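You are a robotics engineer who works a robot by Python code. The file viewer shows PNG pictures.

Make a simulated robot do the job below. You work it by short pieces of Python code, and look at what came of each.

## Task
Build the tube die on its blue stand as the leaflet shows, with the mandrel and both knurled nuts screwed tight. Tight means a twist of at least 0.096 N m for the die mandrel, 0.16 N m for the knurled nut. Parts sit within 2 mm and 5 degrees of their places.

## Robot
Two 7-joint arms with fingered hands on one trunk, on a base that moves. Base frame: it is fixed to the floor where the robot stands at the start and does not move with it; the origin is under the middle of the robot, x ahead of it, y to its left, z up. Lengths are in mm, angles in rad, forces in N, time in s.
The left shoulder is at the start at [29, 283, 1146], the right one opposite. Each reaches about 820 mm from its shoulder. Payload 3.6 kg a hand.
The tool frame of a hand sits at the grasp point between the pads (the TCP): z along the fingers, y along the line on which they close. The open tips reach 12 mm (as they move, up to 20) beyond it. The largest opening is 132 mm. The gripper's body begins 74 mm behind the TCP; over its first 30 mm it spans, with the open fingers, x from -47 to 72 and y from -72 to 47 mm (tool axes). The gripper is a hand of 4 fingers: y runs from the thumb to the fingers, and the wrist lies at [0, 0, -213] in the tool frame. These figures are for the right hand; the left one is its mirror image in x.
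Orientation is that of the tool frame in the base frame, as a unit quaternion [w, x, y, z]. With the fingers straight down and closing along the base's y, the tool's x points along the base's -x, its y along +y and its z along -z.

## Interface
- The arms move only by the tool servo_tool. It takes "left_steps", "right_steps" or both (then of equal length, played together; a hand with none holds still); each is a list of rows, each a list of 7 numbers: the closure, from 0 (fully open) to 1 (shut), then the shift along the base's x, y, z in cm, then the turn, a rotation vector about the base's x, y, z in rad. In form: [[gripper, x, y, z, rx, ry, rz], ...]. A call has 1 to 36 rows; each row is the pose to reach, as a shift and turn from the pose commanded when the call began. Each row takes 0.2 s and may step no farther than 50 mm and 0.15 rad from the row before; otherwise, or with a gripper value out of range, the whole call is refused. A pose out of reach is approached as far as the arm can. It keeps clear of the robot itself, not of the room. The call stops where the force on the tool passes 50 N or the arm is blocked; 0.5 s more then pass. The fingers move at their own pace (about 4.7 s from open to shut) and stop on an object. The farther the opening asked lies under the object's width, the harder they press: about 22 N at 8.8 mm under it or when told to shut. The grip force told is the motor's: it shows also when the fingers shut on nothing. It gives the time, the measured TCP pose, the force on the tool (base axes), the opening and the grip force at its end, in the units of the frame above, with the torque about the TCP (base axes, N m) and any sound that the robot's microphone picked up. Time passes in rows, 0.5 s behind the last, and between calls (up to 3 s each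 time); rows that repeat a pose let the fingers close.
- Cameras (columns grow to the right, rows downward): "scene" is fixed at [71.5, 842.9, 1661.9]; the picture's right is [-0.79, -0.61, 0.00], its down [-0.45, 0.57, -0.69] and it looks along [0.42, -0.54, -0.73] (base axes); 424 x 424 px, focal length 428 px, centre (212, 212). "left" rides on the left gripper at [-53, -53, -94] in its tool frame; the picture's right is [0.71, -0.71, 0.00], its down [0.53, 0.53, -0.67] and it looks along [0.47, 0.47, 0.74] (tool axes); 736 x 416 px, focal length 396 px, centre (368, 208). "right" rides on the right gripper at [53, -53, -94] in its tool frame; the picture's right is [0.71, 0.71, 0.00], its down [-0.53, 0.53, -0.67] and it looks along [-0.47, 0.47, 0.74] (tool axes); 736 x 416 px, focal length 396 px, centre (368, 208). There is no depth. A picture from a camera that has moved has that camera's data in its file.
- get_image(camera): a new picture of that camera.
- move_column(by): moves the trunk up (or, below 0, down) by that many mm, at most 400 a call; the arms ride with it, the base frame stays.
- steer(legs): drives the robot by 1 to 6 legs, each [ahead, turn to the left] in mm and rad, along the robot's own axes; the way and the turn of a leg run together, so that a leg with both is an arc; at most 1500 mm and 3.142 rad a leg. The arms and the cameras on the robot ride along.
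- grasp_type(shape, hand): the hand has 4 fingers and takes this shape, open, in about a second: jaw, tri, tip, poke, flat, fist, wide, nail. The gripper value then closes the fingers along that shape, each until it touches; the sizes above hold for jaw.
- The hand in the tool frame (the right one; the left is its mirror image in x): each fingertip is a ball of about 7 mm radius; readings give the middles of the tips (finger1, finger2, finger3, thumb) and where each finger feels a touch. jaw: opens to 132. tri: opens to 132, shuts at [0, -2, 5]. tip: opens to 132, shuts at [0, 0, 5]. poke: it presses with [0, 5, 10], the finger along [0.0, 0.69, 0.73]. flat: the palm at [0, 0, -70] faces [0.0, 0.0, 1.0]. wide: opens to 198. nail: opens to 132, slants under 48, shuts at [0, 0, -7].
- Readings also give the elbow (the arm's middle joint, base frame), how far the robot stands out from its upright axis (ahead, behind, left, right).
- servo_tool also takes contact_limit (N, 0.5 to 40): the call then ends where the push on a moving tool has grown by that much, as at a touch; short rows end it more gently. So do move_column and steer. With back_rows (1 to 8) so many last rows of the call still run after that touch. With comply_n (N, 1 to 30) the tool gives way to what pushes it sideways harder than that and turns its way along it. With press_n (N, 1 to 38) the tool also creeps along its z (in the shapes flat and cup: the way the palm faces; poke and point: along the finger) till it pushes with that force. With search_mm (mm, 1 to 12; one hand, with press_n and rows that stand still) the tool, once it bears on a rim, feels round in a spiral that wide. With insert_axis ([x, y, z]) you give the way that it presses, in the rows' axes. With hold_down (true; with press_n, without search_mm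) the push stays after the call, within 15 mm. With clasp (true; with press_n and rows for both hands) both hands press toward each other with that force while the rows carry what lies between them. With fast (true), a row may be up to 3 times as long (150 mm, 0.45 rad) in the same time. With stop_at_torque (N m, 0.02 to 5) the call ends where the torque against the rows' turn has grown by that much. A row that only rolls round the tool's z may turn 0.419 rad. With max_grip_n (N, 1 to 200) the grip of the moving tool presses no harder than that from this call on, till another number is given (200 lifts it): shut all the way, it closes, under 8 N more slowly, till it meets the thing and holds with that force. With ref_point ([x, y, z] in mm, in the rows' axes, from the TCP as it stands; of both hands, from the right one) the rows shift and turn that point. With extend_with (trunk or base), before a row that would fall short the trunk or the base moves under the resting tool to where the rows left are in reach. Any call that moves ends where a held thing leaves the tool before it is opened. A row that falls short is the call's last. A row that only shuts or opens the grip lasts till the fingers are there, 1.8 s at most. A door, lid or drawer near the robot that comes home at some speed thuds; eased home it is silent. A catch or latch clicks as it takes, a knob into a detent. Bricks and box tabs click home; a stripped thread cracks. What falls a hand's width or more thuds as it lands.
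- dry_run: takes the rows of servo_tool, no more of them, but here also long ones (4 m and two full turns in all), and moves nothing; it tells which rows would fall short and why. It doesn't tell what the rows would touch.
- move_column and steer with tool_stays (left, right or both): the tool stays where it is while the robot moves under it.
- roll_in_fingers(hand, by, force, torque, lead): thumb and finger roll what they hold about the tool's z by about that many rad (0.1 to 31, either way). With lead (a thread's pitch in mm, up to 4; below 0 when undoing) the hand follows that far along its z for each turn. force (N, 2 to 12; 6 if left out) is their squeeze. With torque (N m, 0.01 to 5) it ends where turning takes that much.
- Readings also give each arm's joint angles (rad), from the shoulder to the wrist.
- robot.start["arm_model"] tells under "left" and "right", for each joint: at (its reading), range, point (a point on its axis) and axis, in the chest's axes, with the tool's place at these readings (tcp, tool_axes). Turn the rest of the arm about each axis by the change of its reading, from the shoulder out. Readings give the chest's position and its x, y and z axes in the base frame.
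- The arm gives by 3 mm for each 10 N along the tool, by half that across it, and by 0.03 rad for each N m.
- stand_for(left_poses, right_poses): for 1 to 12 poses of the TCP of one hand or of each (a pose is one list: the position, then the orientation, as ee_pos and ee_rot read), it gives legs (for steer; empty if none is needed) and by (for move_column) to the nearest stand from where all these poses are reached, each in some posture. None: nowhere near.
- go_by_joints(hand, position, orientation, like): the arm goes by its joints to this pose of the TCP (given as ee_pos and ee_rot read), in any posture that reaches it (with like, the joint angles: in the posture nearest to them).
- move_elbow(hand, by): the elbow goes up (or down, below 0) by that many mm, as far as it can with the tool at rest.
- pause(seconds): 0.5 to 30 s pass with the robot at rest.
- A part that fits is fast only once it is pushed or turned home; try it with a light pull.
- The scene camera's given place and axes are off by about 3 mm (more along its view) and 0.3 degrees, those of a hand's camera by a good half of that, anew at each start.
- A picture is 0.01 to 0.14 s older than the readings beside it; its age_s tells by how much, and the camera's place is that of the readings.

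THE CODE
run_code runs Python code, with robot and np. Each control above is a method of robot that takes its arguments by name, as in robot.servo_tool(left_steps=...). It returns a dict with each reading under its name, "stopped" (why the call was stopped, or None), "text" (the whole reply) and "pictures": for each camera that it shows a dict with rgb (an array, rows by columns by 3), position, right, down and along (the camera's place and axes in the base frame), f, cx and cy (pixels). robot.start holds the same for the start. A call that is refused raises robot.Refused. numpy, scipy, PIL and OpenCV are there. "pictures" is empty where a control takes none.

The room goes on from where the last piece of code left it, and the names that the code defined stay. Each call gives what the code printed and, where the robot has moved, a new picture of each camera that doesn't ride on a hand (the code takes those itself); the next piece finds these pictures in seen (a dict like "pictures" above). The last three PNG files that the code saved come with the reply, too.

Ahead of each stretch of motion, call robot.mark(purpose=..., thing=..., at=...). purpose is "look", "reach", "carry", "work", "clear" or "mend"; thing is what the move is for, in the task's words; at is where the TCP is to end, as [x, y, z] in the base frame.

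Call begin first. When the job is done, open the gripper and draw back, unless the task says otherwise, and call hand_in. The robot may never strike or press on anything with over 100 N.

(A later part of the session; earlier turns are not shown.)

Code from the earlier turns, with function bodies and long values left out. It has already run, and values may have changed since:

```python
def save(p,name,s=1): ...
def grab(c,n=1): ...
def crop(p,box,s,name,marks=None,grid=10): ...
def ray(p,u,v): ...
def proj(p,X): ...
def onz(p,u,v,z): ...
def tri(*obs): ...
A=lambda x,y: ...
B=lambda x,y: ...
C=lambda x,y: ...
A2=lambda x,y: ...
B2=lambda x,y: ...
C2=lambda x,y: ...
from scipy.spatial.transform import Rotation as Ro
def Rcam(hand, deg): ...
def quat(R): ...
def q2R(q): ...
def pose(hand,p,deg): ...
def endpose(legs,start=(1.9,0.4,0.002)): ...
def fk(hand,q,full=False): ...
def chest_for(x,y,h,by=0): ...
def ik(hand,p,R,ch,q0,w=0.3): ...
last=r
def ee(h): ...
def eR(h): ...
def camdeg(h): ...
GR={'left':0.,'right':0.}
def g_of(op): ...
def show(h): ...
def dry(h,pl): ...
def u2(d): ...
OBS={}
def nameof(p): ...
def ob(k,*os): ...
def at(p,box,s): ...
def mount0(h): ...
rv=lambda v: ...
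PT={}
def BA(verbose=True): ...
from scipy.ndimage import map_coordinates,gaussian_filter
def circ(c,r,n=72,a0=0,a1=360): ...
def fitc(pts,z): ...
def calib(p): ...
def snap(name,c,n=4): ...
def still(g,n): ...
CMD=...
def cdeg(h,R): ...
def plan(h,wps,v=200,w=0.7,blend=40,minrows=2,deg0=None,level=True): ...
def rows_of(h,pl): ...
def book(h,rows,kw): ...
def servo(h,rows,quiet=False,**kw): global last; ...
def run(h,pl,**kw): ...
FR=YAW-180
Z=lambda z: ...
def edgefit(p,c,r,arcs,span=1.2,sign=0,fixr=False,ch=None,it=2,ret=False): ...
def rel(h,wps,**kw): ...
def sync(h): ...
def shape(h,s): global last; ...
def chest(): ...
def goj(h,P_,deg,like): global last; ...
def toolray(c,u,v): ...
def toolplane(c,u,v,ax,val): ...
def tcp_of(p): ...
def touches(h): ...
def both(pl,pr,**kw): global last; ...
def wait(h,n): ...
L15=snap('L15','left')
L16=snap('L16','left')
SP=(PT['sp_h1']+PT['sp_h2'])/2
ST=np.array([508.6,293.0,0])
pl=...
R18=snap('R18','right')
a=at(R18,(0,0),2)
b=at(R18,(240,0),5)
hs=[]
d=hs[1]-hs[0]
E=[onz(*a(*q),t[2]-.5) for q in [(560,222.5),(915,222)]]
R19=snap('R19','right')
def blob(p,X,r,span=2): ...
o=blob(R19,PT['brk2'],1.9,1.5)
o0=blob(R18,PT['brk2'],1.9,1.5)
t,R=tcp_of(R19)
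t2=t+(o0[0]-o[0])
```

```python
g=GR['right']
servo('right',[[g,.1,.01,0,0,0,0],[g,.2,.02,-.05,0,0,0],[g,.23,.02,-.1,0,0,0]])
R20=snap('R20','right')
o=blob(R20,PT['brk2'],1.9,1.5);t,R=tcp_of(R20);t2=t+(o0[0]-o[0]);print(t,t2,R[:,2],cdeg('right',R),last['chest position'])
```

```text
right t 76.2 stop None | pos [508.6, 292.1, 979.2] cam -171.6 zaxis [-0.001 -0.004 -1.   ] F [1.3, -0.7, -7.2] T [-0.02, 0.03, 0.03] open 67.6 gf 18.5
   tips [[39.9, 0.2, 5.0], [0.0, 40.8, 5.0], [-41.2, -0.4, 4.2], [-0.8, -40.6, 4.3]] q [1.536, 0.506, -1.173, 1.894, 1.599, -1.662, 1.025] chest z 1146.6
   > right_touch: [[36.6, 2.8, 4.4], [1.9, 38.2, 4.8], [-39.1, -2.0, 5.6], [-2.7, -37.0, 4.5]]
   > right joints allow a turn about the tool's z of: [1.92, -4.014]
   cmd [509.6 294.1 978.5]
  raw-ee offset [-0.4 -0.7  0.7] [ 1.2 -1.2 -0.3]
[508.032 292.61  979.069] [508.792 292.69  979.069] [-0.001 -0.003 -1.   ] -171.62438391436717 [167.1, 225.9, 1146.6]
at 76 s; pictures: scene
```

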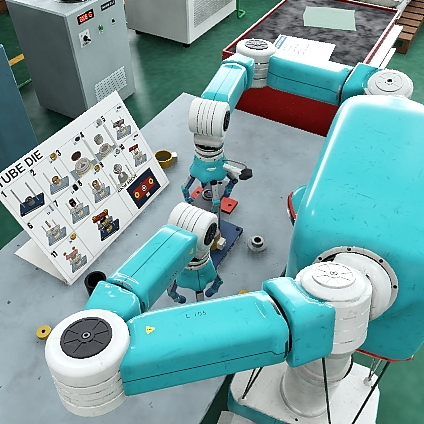

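```python
def book(h,rows,kw):
    GR[h]=rows[-1][0];p,R=CMD[h];p=p+10*np.array(rows[-1][1:4]);R=rv(rows[-1][4:7])@R
    if last['stopped'] or any(k in kw for k in('press_n','comply_n')) or np.linalg.norm(p-ee(h))>6: sync(h);return
    if np.linalg.norm(rows[-1][1:4])<6 and np.linalg.norm(last[h+'_ft_force'][:2])<1.5:
        p=p+.3*(ee(h)-p);R=rv(.3*Ro.from_matrix(eR(h)@R.T).as_rotvec())@R
    CMD[h]=[p,R]
CMD['right']=[t2,R]
run('right',plan('right',[((508.7,293.3,975),FR,None),((508.7,293.3,879),FR,None)],v=22,blend=2),contact_limit=6)
R21=snap('R21','right');save(R21,'a.png',2)
```

```text
right t 78.6 stop stopped in row 9 (right hand): the force on the tool changed by as much as was asked; the commanded pose now lies on the row's line, as far along as the tool got | pos [507.4, 294.7, 950.4] cam -171.7 zaxis [-0.001 -0.004 -1.   ] F [-0.2, -0.9, -6.8] T [-0.03, -0.03, 0.01] open 67.6 gf 19.6
   tips [[39.9, 0.2, 5.0], [0.0, 40.8, 5.0], [-41.2, -0.4, 4.2], [-0.8, -40.6, 4.3]] q [1.492, 0.489, -1.215, 1.892, 1.539, -1.628, 1.023] chest z 1146.6
   > right_touch: [[37.2, 2.1, 5.1], [2.3, 38.1, 5.0], [-38.9, -3.0, 5.0], [-2.8, -37.1, 5.6]]
   > right joints allow a turn about the tool's z of: [1.92, -4.014]
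   > stopped in row 9 (right hand): the force on the tool changed by as much as was asked; the commanded pose now lies on the row's line, as far along as the tool got
   cmd [507.7 294.6 950.6]
  raw-ee offset [ 1.4 -2.   1.3] [ 1.2 -2.   0.5]
at 79 s; pictures: scene, a.png
```

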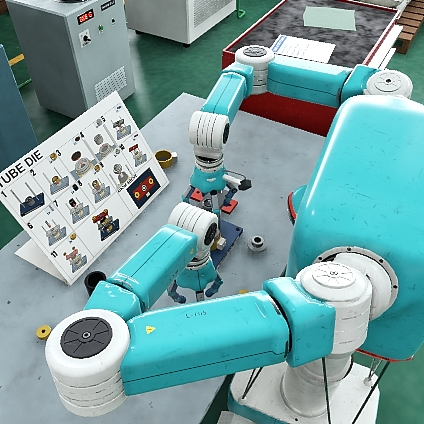

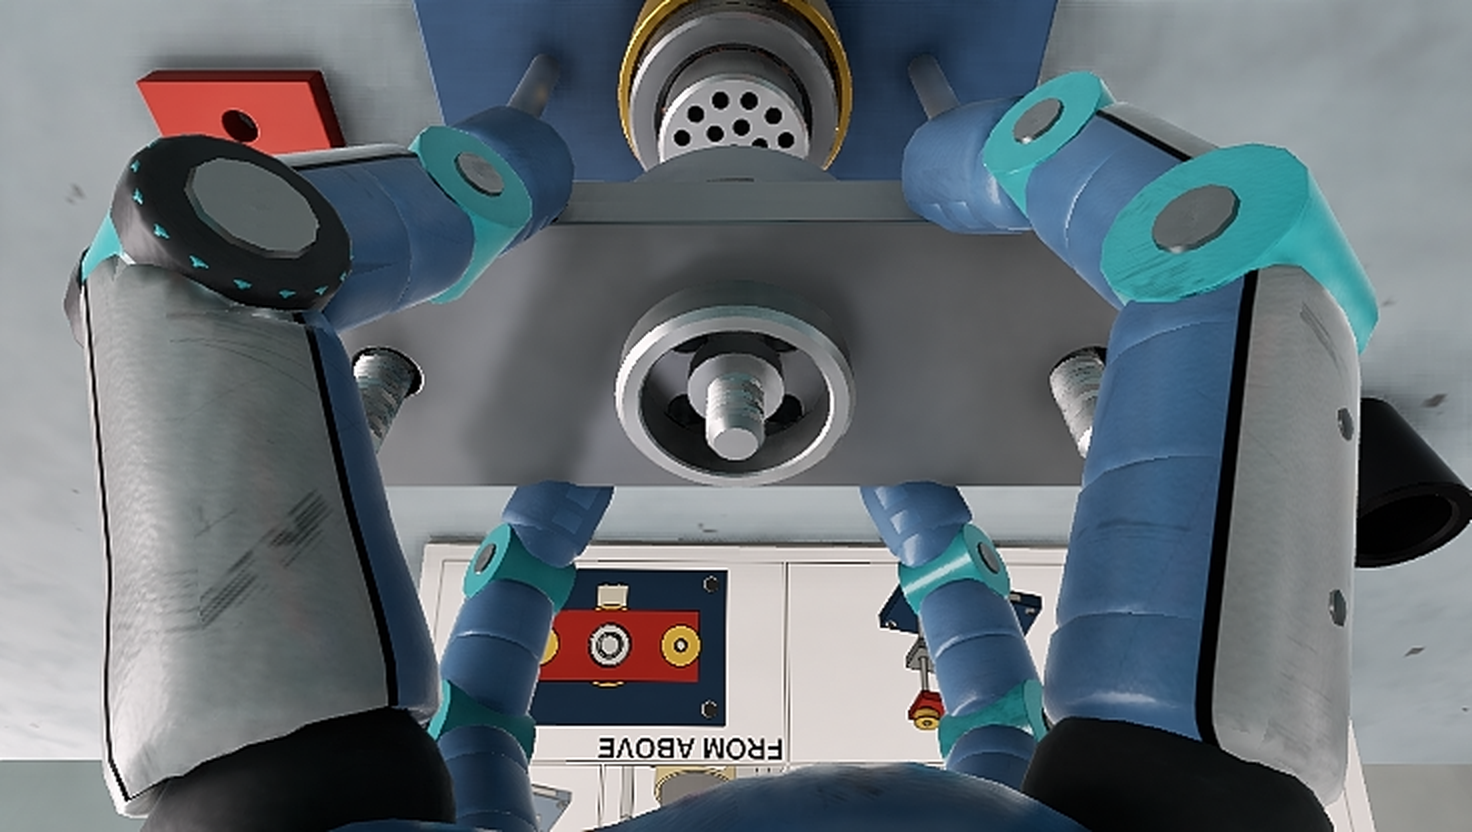

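```python
run('right',rel('right',[((.4,-.8,-1),0.1,None),((.4,-.8,-71),0.1,None)],v=22,blend=1),contact_limit=8)
R22=snap('R22','right');save(R22,'a.png',2)
```

```text
right t 82.9 stop None | pos [509.1, 294.9, 881.7] cam -171.7 zaxis [ 0.001 -0.003 -1.   ] F [1.2, 0.9, -4.3] T [0.03, -0.01, -0.01] open 67.8 gf 19.0
   tips [[39.9, 0.2, 5.0], [0.0, 40.8, 5.0], [-41.2, -0.4, 4.2], [-0.8, -40.6, 4.3]] q [1.382, 0.457, -1.318, 1.866, 1.393, -1.541, 1.004] chest z 1146.6
   > right_touch: [[36.9, 1.9, 4.6], [2.7, 38.6, 4.8], [-39.5, -2.9, 5.0], [-3.7, -37.3, 4.5]]
   > right joints allow a turn about the tool's z of: [2.094, -4.014]
   cmd [508.1 293.8 879.6]
  raw-ee offset [ 0.7 -2.2  1.2] [ 2.  -0.1  1.1]
at 83 s; pictures: scene, a.png
```

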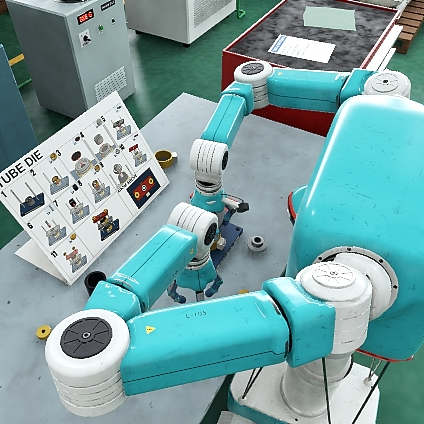

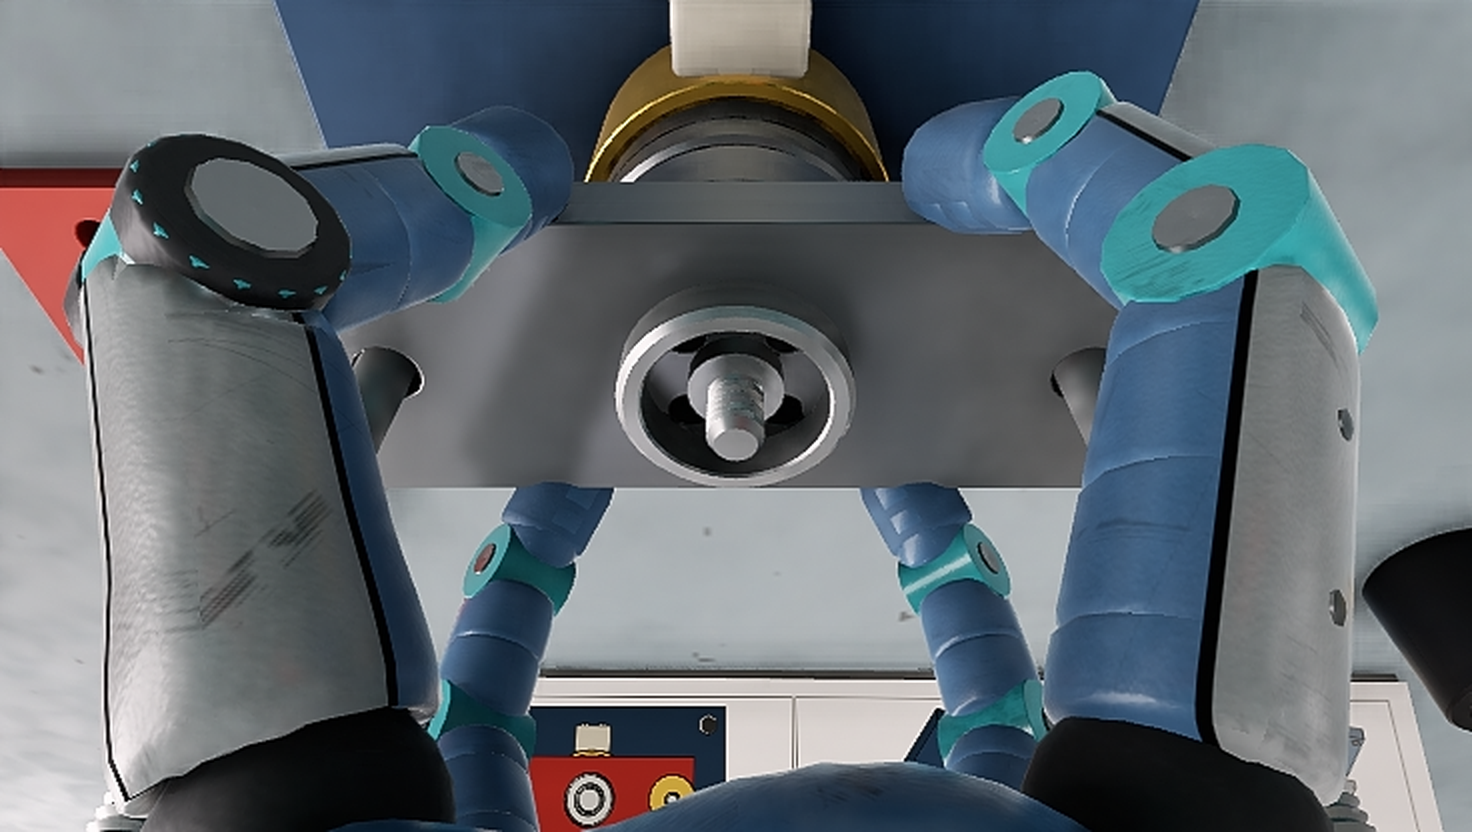

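```python
W=np.array([595,110,990.])
robot.mark(purpose='clear',thing='spider plate',at=W.tolist())
servo('right',still(g_of(84),1),quiet=True);print(last['right_ee_pos'],last['right_ft_force'])
R23=snap('R23','right')
sync('right');p=CMD['right'][0].copy()
pl=plan('right',[(p+Z(125),None,None),((550,200,1005),-135,None),(W,-78,g_of(100))],blend=25)
if dry('right',pl): run('right',pl)
R24=snap('R24','right');save(R24,'a.png',2);crop(R24,(300,230,480,390),6,'b.png');crop(R23,(280,110,460,270),6,'c.png')
```

```text
[509.1, 294.4, 881.2] [-0.2, 0.4, 0.0]
  raw-ee offset [ 0.7 -2.1  1.3] [0.9 0.4 0.9]
17 rows: every row is in reach
right t 87.7 stop None | pos [593.4, 109.5, 989.6] cam -77.8 zaxis [-0.003  0.005 -1.   ] F [0.2, -0.2, -0.5] T [0.0, -0.01, -0.02] open 99.4 gf 0.0
   tips [[55.6, -0.3, 6.4], [-0.1, 56.0, 5.3], [-55.3, 0.1, 5.9], [0.1, -56.0, 5.3]] q [1.276, 1.091, -0.977, 2.105, 1.648, -1.7, -1.025] chest z 1145.1
   > right joints allow a turn about the tool's z of: [4.014, -1.92]
   cmd [595. 110. 990.]
  raw-ee offset [ 1.5  0.1 -0.3] [ 2.5 -0.9 -2.4]
at 88 s; pictures: scene, a.png, b.png, c.png
```

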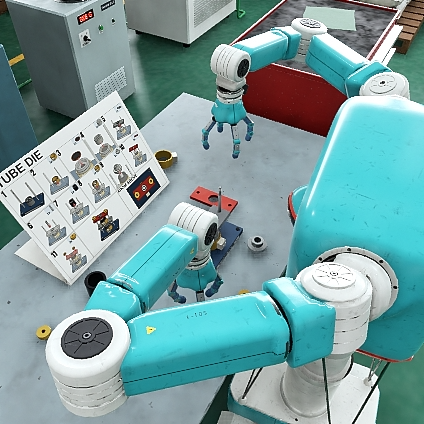

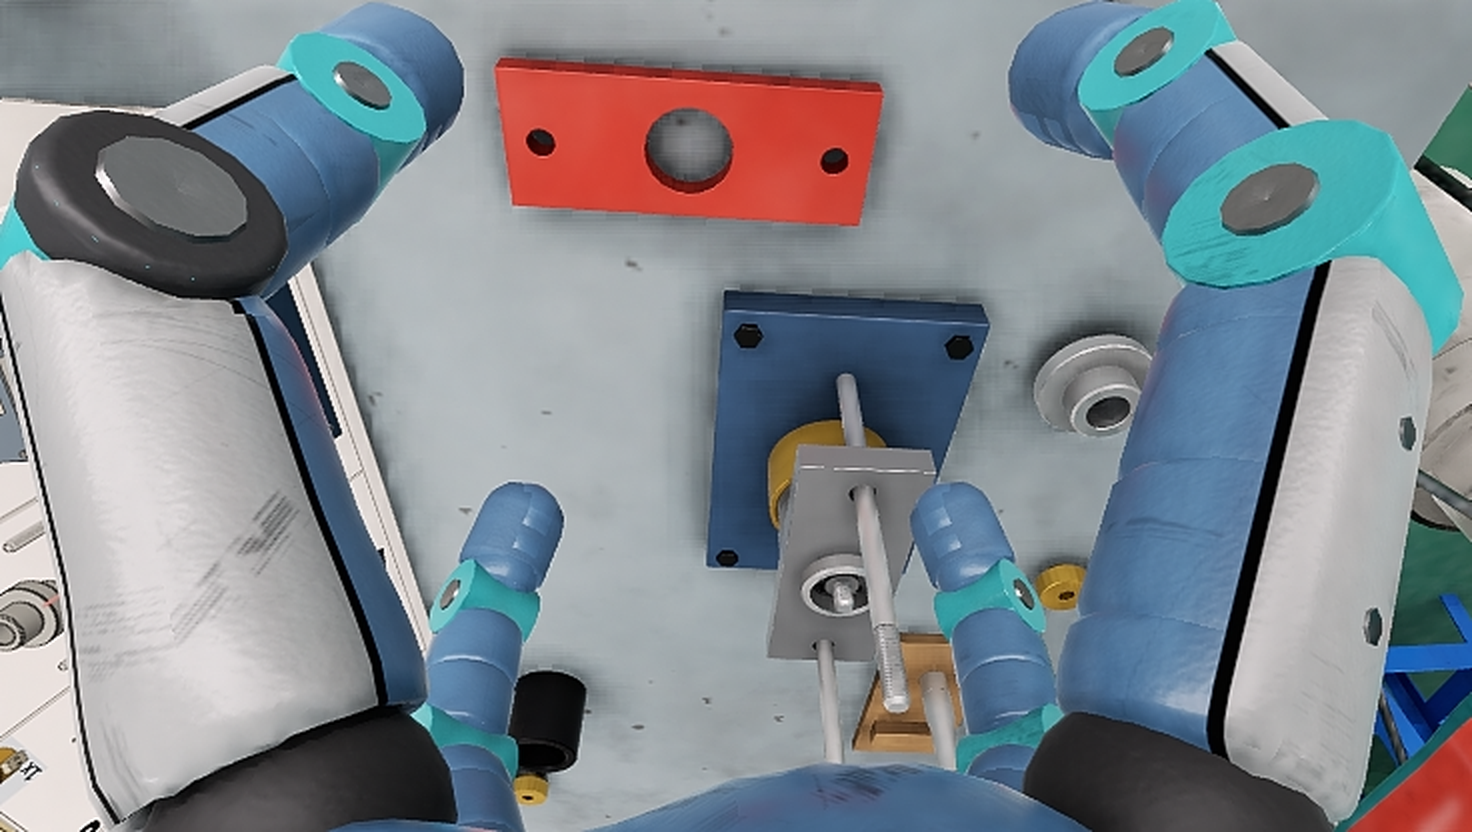

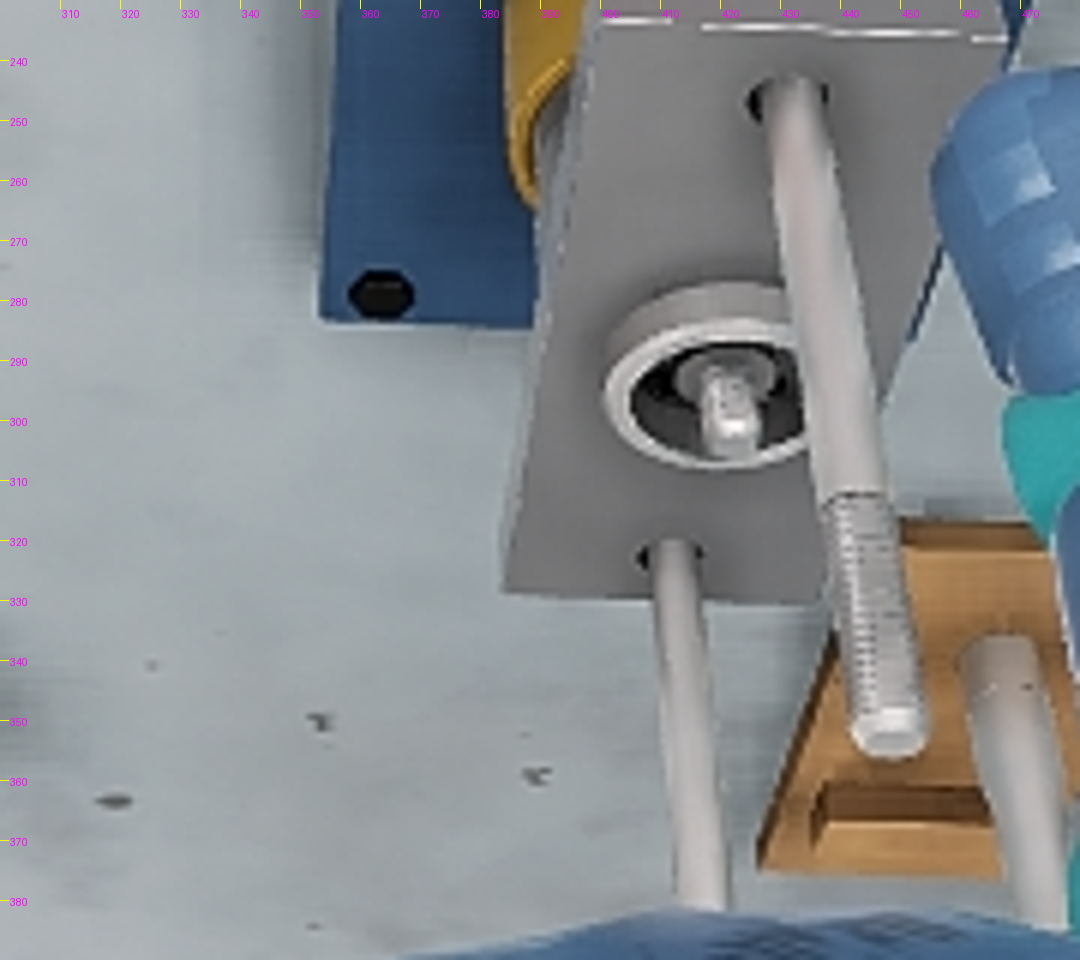

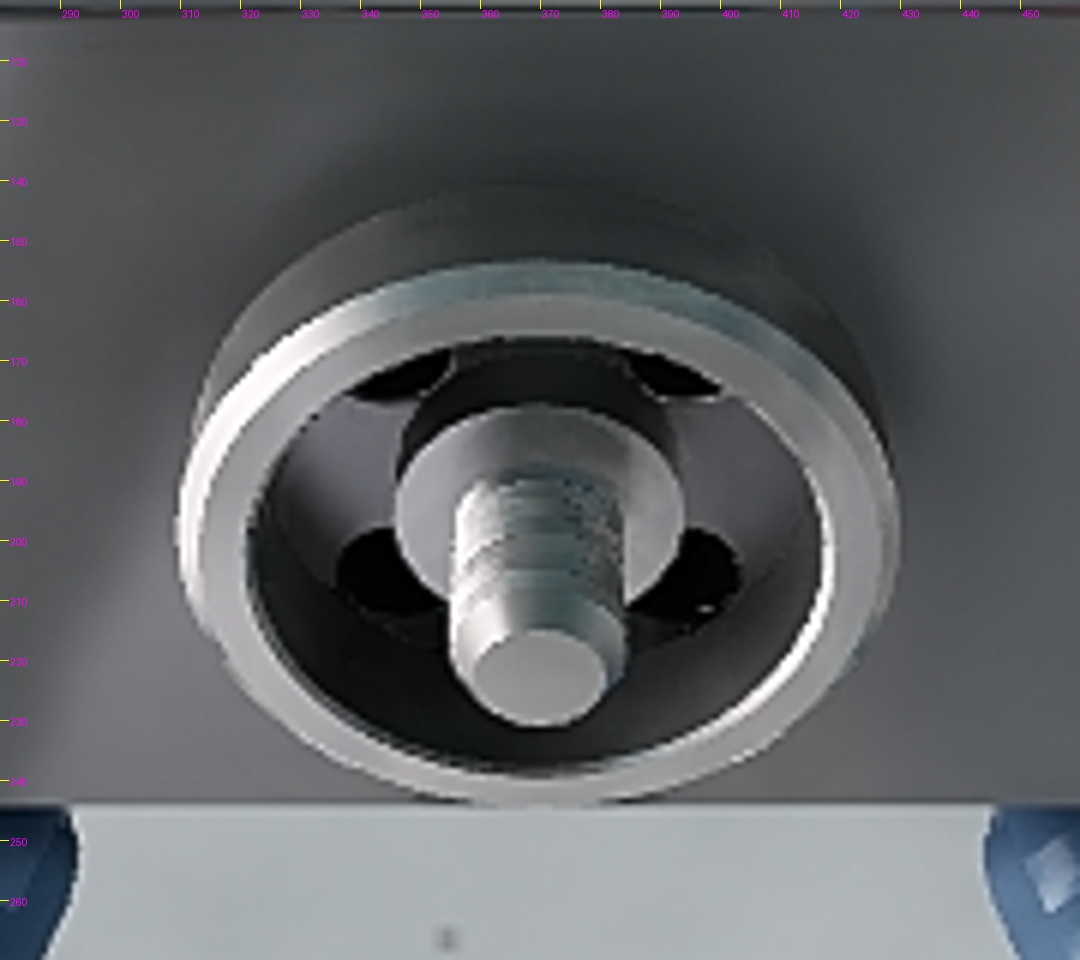

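```python
a=at(R24,(0,0),2);b=at(R24,(300,230),6);c=at(R23,(280,110),6)
ob('red_h1',a(834.5,160.5));ob('red_h2',a(540,141.5));ob('red_c1',a(883,92));ob('red_c2',a(860,226));ob('red_c3',a(512,205));ob('red_c4',a(495,67));ob('bolt_fr',a(748,337));ob('bolt_nr',a(959.5,348.5));ob('bolt_fl',b(382,300));ob('c_nr',a(989,322));ob('c_fl',b(319,322));ob('nut1',a(1066,597));ob('nut2',a(531,794));ob('bush',a(1107,412.5))
ob('rodR',b(889,739));ob('spot2',b(114,801));ob('spot4',b(320,721));ob('spot5',b(535,775));ob('w3',b(759,870))
ob('stud',b(733,443),c(540,679))
for p,nm in ((R24,'b'),(R23,'c')):
    o=edgefit(p,ST+Z(888),14,[(-40,60),(150,260)] if p is R24 else [(0,360)],span=1.5,sign=1);print(o)
BA()
for k in ['adap','stud','rodL','rodR','mandrel','nut1','nut2','bush','body','red_h1','red_h2']: print(k,PT[k].round(1))
def zon(q,xy):
    o,d=ray(*q);t=((np.array(xy[:2])-o[:2])@d[:2])/(d[:2]@d[:2]);return (o+t*d).round(1)
f_=u2(188.3)
print('hub top front',zon(c(540,405),PT['stud']+7*f_),'ring top front',zon(c(540,295),PT['stud']+16.3*f_),'ring base',zon(c(540,185),PT['stud']+17.5*f_),'chamfer',zon(c(540,575),PT['stud']+4*f_))
import scipy.signal as sg_
d=R24['position']-PT['rodR'];d[2]=0;d/=np.linalg.norm(d);zz=np.arange(930,965,.05)
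for an in (-40,0):
    X=np.r_[PT['rodR'][:2],0]+4*(rv([0,0,np.radians(an)])@d)+zz[:,None]*Z(1);uv=proj(R24,X)
    v=map_coordinates(R24['rgb'].mean(2),[uv[:,1]-.5,uv[:,0]-.5],order=3);print(zz[sg_.find_peaks(-v,prominence=6)[0]].round(1))
```

```text
(array([510.78, 292.48, 888.  ]), 16.05, 0.18, 43)
(array([510.22, 293.6 , 888.  ]), 14.71, 0.32, 78)
R1 rms 0.37 [('body', [-0.1, 1.3])]
R2 rms 0.13 []
R0 rms 0.32 [('rodR', [0.2, 1.4])]
S0 rms 0.19 []
S1 rms 0.16 []
R3 rms 0.18 []
R4 rms 0.19 []
R5 rms 0.17 []
R6 rms 0.30 []
L3 rms 0.38 []
L4 rms 0.50 [('ridge1', [-1.2, -0.2])]
L7 rms 0.30 []
L10 rms 0.45 []
L15 rms 0.08 []
R16 rms 0.21 []
L16 rms 0.25 []
R18 rms 0.24 []
R23 rms 0.25 []
R24 rms 0.39 []
 tool right [-0.4 -1.3]
 tool right [ 0.3 -1. ]
 tool right [1.9 1.2]
 tool right [0.6 1.6]
 tool left [-0.9  0.1]
 tool left [-0.8  0.7]
 tool left [ 0.4 -1.7]
 tool left [ 0.8 -0.8]
 tool left [-0.  -1.2]
 tool left [ 1.1 -1.2]
scene [ 0.8  3.1  4.6 -8.4  0.9  4. ] right [-0.3  0.1  0.7 -0.4 -2.  -0.8 -0.5  1.5 -1.6 -0.6 -1.1  0.8] left [-2.2 -2.1  0.4 -1.7  1.1 -1.4  2.9 -1.7 -0.9  0.5  0.8  0.8]
adap [508.4 293.  857. ]
stud [509.1 294.3 897. ]
rodL [501.8 344.8 964.3]
rodR [516.4 242.3 966.1]
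mandrel [379.7 481.8 873.4]
nut1 [345.9 367.4 817.1]
nut2 [634.1 713.  815. ]
bush [408.1 223.2 832.3]
body [626.4 563.6 847.3]
red_h1 [548.8 149.5 810.4]
red_h2 [652.2 164.8 810.5]
hub top front [502.2 293.3 886. ] ring top front [493.  291.9 890.4] ring base [491.8 291.8 883.6] chamfer [505.2 293.8 894.6]
[939.3 941.1 942.5 944.1 946.  947.4 949.  952.3 955.  956.6 959.5 962.9 964.7]
[939.5 941.3 942.8 946.3 947.7 949.1 952.4 953.8 955.2 956.5 957.8 959.1 962.3 963.6]
at 88 s; pictures: none, as the robot has not moved
```

```python
L25=snap('L25','left');a=at(L25,(0,0),2)
o=edgefit(L25,PT['mandrel'],6,[(0,360)],span=2.5,it=1,sign=1,fixr=True);o=edgefit(L25,o[0],6,[(-90,90)],span=.8,sign=1,fixr=True);print(o)
o16=edgefit(L16,PT['mandrel'],6,[(-90,90)],span=.8,sign=1,fixr=True);print(o16)
t,R=tcp_of(L25);print(t,tcp_of(L16)[0],CMD['left'][0])
crop(L25,(300,50,440,200),6,'a.png',marks=[circ(o[0],6)])
```

```text
raw-ee offset [0.6 2.9 1.3] [-2.1 -0.3  1.9]
(array([379.73, 481.36, 873.44]), 6.0, 0.09, 60)
(array([379.86, 482.01, 873.44]), 6.0, 0.08, 60)
[394.175 482.516 908.308] [395.129 482.692 908.867] [394.971 483.153 908.421]
at 88 s; pictures: a.png
```

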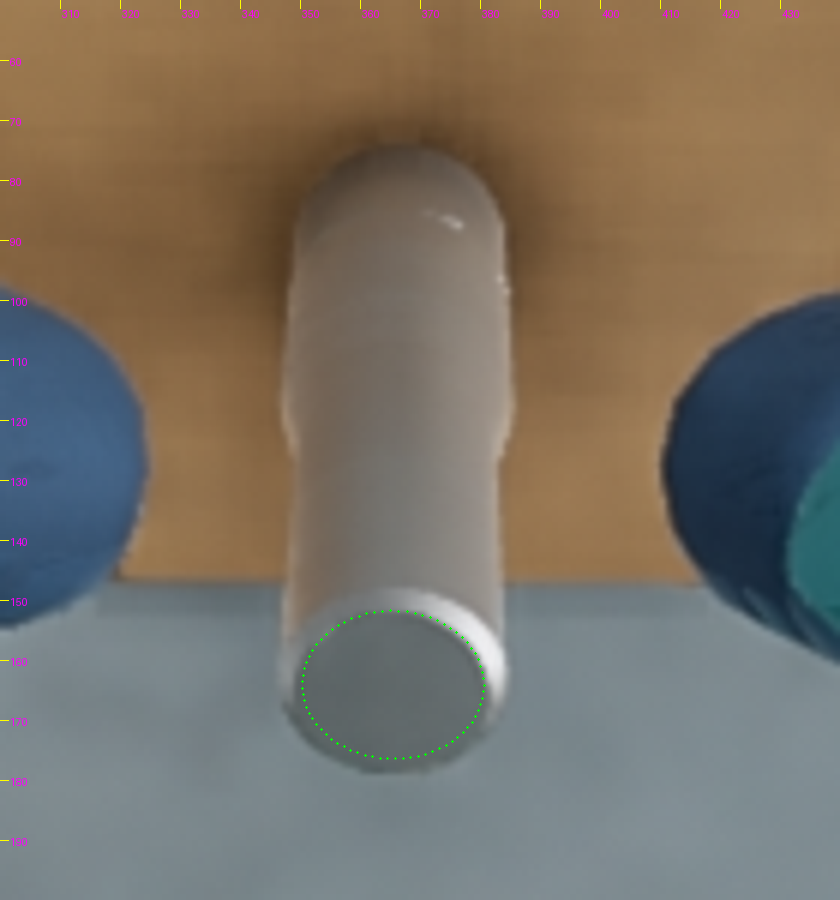

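```python
robot.mark(purpose='reach',thing='die mandrel',at=[379.7,481.8,868])
CMD['left']=[t,CMD['left'][1]]
MA=np.array([379.4,481.3,868.])
pl=plan('left',[(MA+Z(24),8.5,None),(MA,8.5,g_of(30))],v=45,blend=10)
if dry('left',pl): run('left',pl)
L26=snap('L26','left');t,R=tcp_of(L26)
crop(L26,(270,70,470,270),5,'a.png',marks=[circ(np.r_[t[:2],t[2]+5.4],6),circ(t+R@[0,0,61],9)],grid=20)
```

```text
8 rows: every row is in reach
left t 89.8 stop None | pos [379.3, 481.3, 868.8] cam 8.6 zaxis [-0.004  0.003 -1.   ] F [1.0, 0.0, -0.4] T [0.0, -0.01, 0.0] open 28.1 gf 0.2
   tips [[-20.9, -0.1, 5.0], [0.1, 21.5, 4.3], [21.9, 0.5, 4.6], [-0.2, -22.5, 6.2]] q [1.311, 1.019, -1.485, 2.44, -1.833, 1.37, 0.812] chest z 1145.1
   > left joints allow a turn about the tool's z of: [3.84, -2.269]
   cmd [379.4 481.3 868.2]
  raw-ee offset [ 0.8  2.6 -0.8] [-1.8 -2.6  1.4]
at 90 s; pictures: scene, a.png
```

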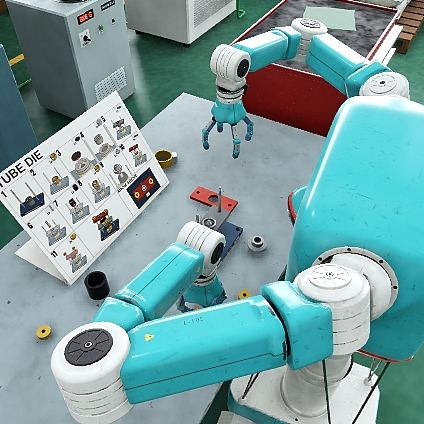

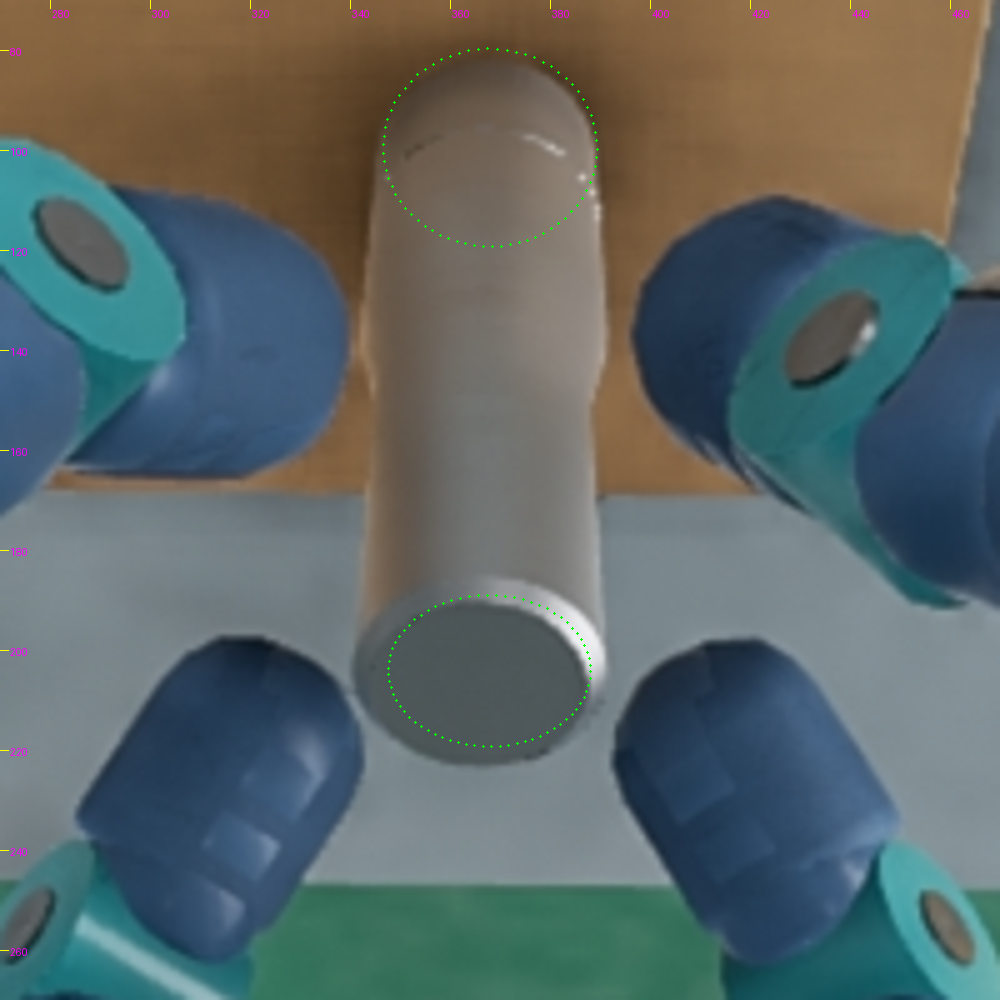

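```python
g=g_of(4)
servo('left',[[GR['left'],-.05,.045,0,0,0,0]]+[[g,-.05,.045,0,0,0,0]]*2,max_grip_n=15)
L27=snap('L27','left');t,R=tcp_of(L27)
crop(L27,(270,70,470,270),5,'a.png',marks=[circ(np.r_[t[:2],t[2]+5.4],6),circ(t+R@[0,0,61],8)],grid=20)
```

```text
left t 91.7 stop None | pos [379.4, 481.5, 867.7] cam 8.6 zaxis [-0.004  0.003 -1.   ] F [-0.5, 0.6, 0.4] T [0.01, 0.06, 0.01] open 10.0 gf 15.4
   tips [[-13.5, -1.0, 5.7], [0.0, 12.9, 5.2], [10.2, -0.2, 4.2], [0.0, -10.6, 5.6]] q [1.311, 1.021, -1.485, 2.443, -1.834, 1.372, 0.815] chest z 1145.1
   > left_mean force: [0.06, -0.12, -0.18]
   > left_touch: [[-8.9, 1.5, 5.1], [-1.0, 8.9, 4.5], [6.3, 0.7, 5.1], [-0.4, -6.4, 4.9]]
   > right_mean force: [-0.08, 0.52, 0.21]
   > left joints allow a turn about the tool's z of: [3.84, -2.269]
   cmd [379.  481.7 868.1]
  raw-ee offset [-0.9  1.5  1.7] [-2.  -1.8  0.2]
at 92 s; pictures: scene, a.png
```

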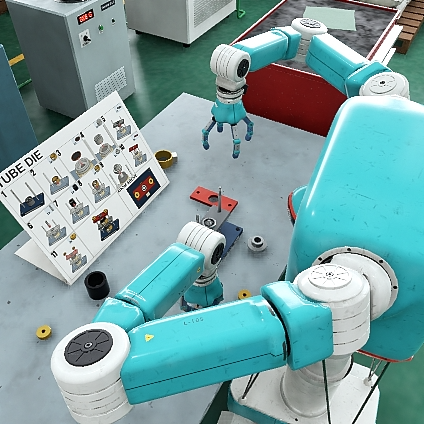

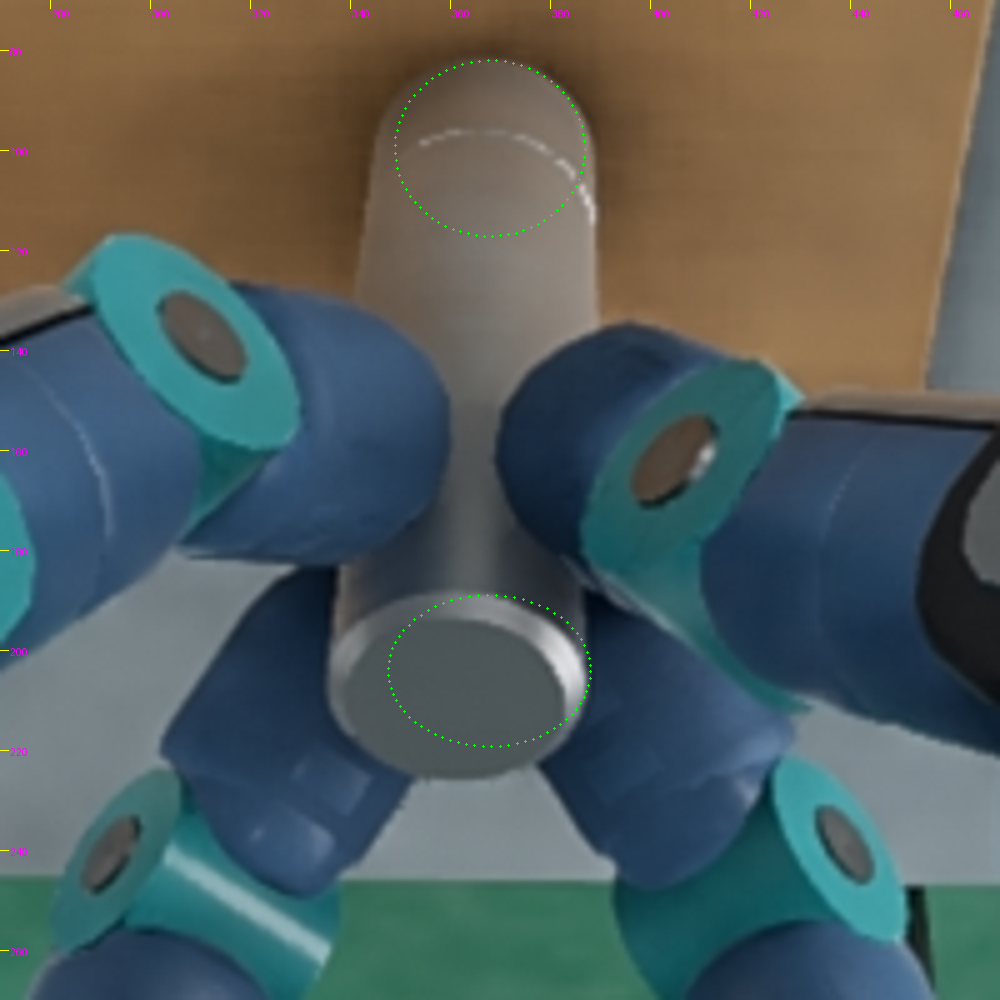

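```python
SD=PT['stud'].copy()
robot.mark(purpose='carry',thing='die mandrel',at=(SD+Z(60)).tolist())
p=CMD['left'][0].copy()
pl=plan('left',[(p+Z(28),None,None),((425,460,950),None,None),((455,335,992),None,None),(SD+Z(95),8.5,None),(SD+Z(76),8.5,None)],blend=[8,40,40,10],v=130)
def tail(pl,dz,n=3):
    g,p,R=pl[-1];return pl+[(g,p+Z(dz*f),R) for f in (np.cumsum(np.arange(n,0,-1))/(n*(n+1)/2))]
pl=tail(pl,-6,4)
if dry('left',pl): run('left',pl)
L28=snap('L28','left');t,R=tcp_of(L28)
crop(L28,(270,30,470,250),5,'a.png',marks=[circ(np.r_[t[:2],t[2]+5.4],6),circ(t+R@[0,0,61],8),circ(SD-Z(7),16.3)],grid=20)
R28=snap('R28','right');crop(R28,(370,260,490,390),8,'b.png',marks=[SD+Z(z) for z in range(0,80,5)])
```

```text
18 rows: every row is in reach
left t 95.8 stop None | pos [509.5, 294.9, 966.9] cam 8.7 zaxis [ 0.004 -0.004 -1.   ] F [0.5, -0.4, -0.9] T [-0.04, 0.02, -0.03] open 9.7 gf 14.7
   tips [[-13.5, -1.0, 5.7], [0.0, 12.9, 5.2], [10.2, -0.2, 4.2], [-0.3, -10.5, 4.6]] q [1.686, 0.401, -1.333, 1.756, -1.475, 1.494, 0.784] chest z 1146.5
   > left_touch: [[-9.0, 1.0, 5.4], [-1.4, 8.5, 4.5], [6.4, 0.1, 5.2], [-1.1, -6.8, 4.6]]
   > left joints allow a turn about the tool's z of: [3.665, -2.269]
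   cmd [509.1 294.3 967. ]
  raw-ee offset [-1.1  0.6  0.9] [0.2 1.8 0.1]
  raw-ee offset [ 1.6 -0.9  0.3] [-0.2  1.9 -0. ]
at 96 s; pictures: scene, a.png, b.png
```

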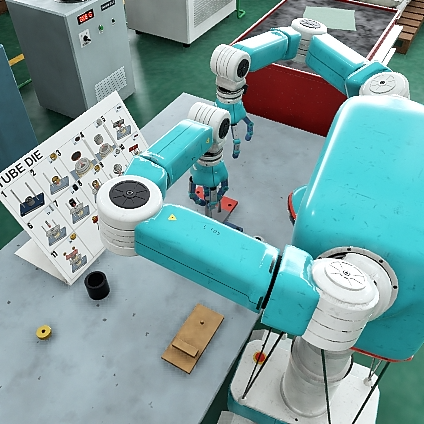

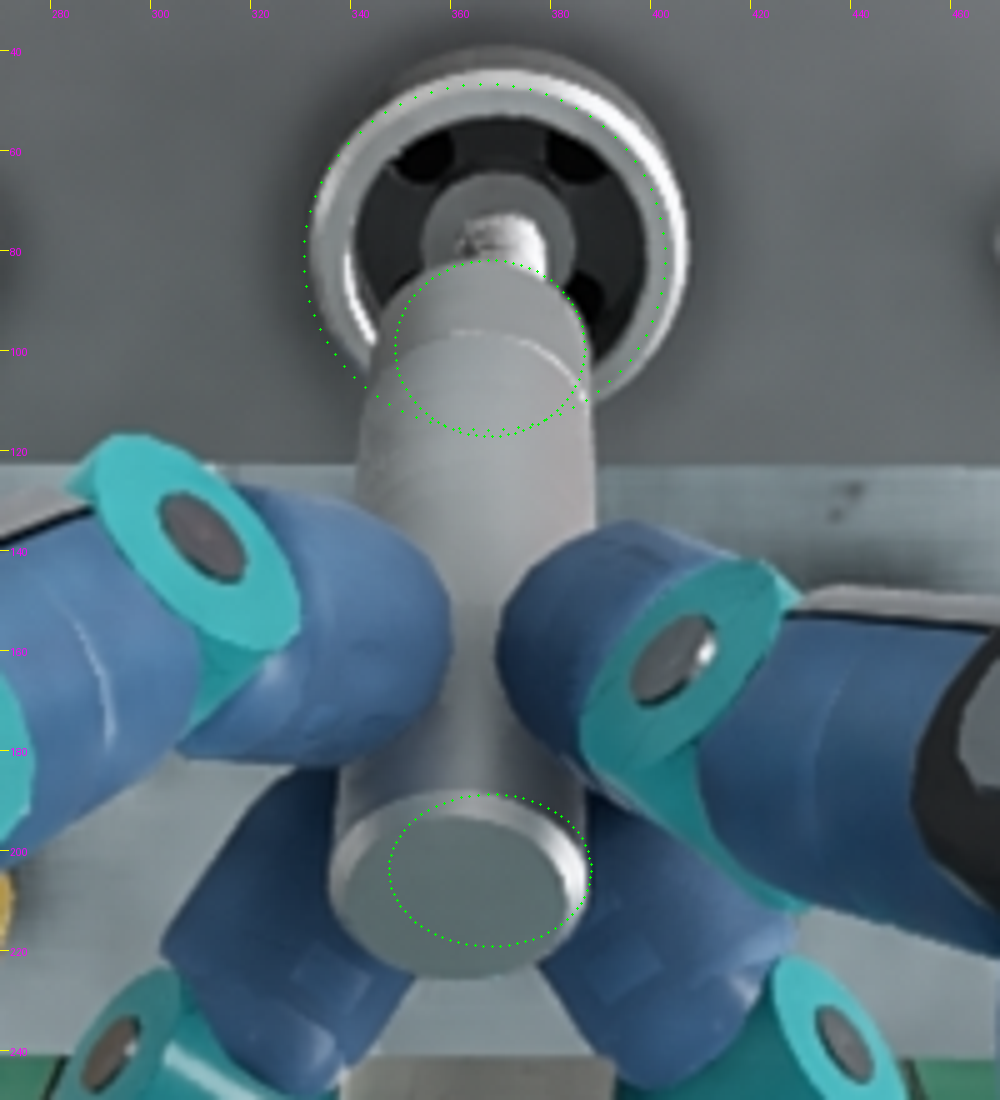

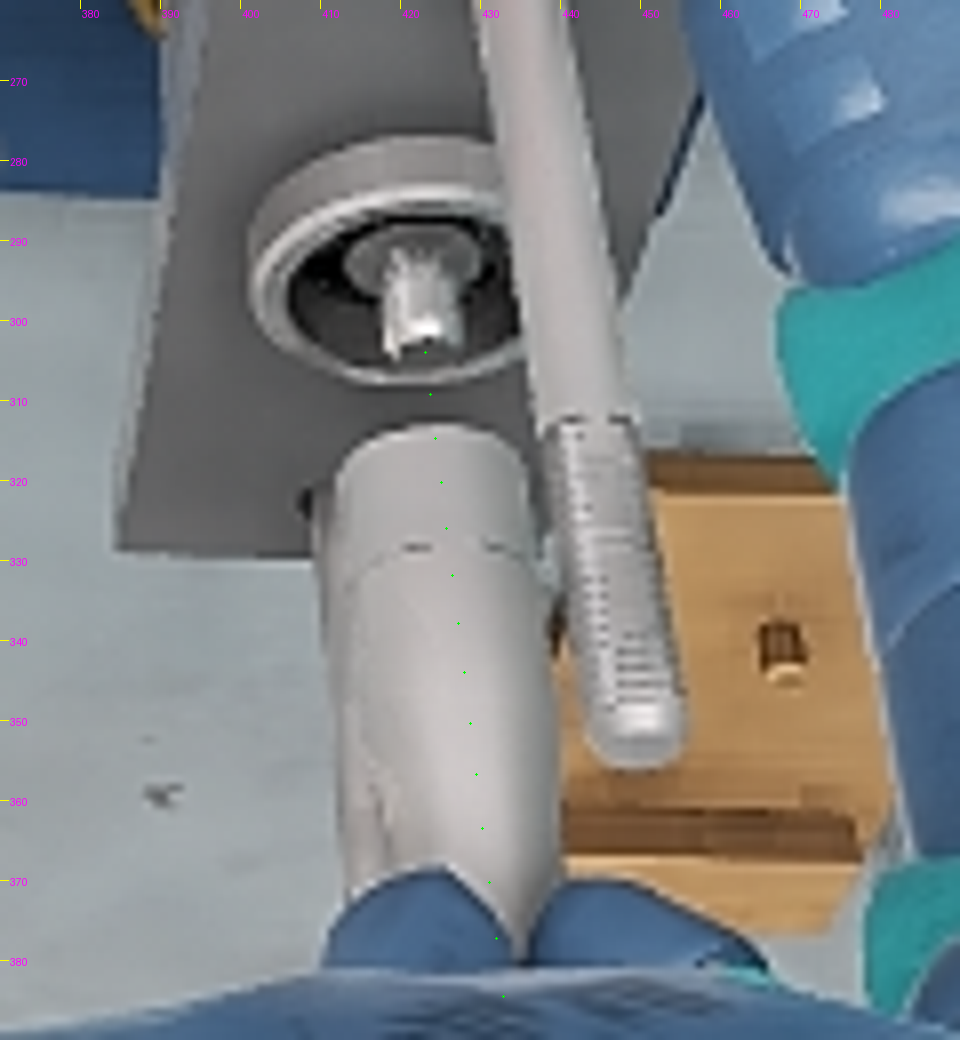

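```python
def plane(q1,q2):
    o,d1=ray(*q1);_,d2=ray(*q2);n=np.cross(d1,d2);n/=np.linalg.norm(n);return n,n@o
def axis_at(pls,z): return np.linalg.solve(np.array([pls[0][0],pls[1][0],[0,0,1]]),[pls[0][1],pls[1][1],z])
a=at(L28,(270,30),5);b=at(R28,(370,260),8)
pls=[plane(a(484.5,350),a(459,895)),plane(b(432,490),b(453,850))]
for z in (897,906,930,962,972): print(z,axis_at(pls,z))
print('stud',tri(a(499,243),b(412,262)),tri(a(499,262),b(415,296)),tcp_of(L28)[0])
print('top',onz(*a(459,897),tcp_of(L28)[0][2]+5.4),'bottom front',onz(*a(486,261),tcp_of(L28)[0][2]-61)-8*u2(8.5))
```

```text
897 [509.33  294.183 897.   ]
906 [509.738 294.443 906.   ]
930 [510.823 295.139 930.   ]
962 [512.27  296.065 962.   ]
972 [512.722 296.355 972.   ]
stud (array([510.1, 293.2, 886.9]), [0.2, 0.2]) (array([510.1, 293.2, 891.1]), [0.2, 0.2]) [508.857 294.143 967.154]
top [506.692 295.705 972.554] bottom front [509.014 294.267 906.154]
at 96 s; pictures: none, as the robot has not moved
```

```python
pls=[plane(a(484.5,350),a(459,895)),plane(b(432,490),b(471,850))]
for z in (897,909,930,962,972): print(z,axis_at(pls,z))
c0=axis_at(pls,909)
print('top',zon(a(459,897),axis_at(pls,973)),'bottom L',zon(a(486,261),c0+8.8*u2(8.5)),'bottom R',zon(b(430,423),c0+8.8*u2(-69)))
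print('stud top',zon(b(423,352),(510.1,293.2)))
```

```text
897 [510.045 294.261 897.   ]
909 [510.043 294.549 909.   ]
930 [510.04  295.053 930.   ]
962 [510.034 295.822 962.   ]
972 [510.032 296.062 972.   ]
top [510.  296.2 976.3] bottom L [518.8 295.7 910.3] bottom R [512.7 286.1 911. ]
stud top [509.9 293.1 897.9]
at 96 s; pictures: none, as the robot has not moved
```

```python
g=GR['left']
rows=[[g,0.005*f,-.28*f,-dz,.024*f,0,0] for f,dz in [(.3,.1),(.7,.3),(1,.5),(1,.7),(1,.9),(1,1.1),(1,1.3),(1,1.5),(1,1.7),(1,1.9),(1,2.1)]]
servo('left',rows,contact_limit=3)
def looks(nm):
    L=snap('L'+nm,'left');R_=snap('R'+nm,'right')
    crop(L,(270,30,470,250),5,'a.png',grid=20);crop(R_,(370,260,490,390),8,'b.png');return L,R_
L29,R29=looks('29')
```

```text
left t 98.8 stop stopped in row 11 (left hand): the force on the tool changed by as much as was asked; the commanded pose now lies on the row's line, as far along as the tool got | pos [509.2, 291.5, 948.4] cam 8.7 zaxis [ 0.003  0.026 -1.   ] F [0.2, 0.2, -1.0] T [0.0, 0.01, 0.02] open 9.8 gf 14.8
   tips [[-13.5, -1.0, 5.7], [0.0, 12.9, 5.2], [10.6, 0.3, 4.8], [-0.3, -10.5, 4.6]] q [1.674, 0.363, -1.372, 1.731, -1.506, 1.485, 0.794] chest z 1146.4
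   > left_touch: [[-9.2, 1.0, 5.0], [-1.4, 9.3, 4.6], [6.5, 0.7, 5.2], [-1.2, -6.7, 5.1]]
   > left joints allow a turn about the tool's z of: [3.665, -2.269]
   > stopped in row 11 (left hand): the force on the tool changed by as much as was asked; the commanded pose now lies on the row's line, as far along as the tool got
   cmd [509.  290.5 948.8]
  raw-ee offset [-0.3  0.2  1.2] [-2.8 -0.2 -0.5]
  raw-ee offset [ 1.6 -0.9  0.3] [-0.2  1.9 -0. ]
at 99 s; pictures: scene, a.png, b.png
```

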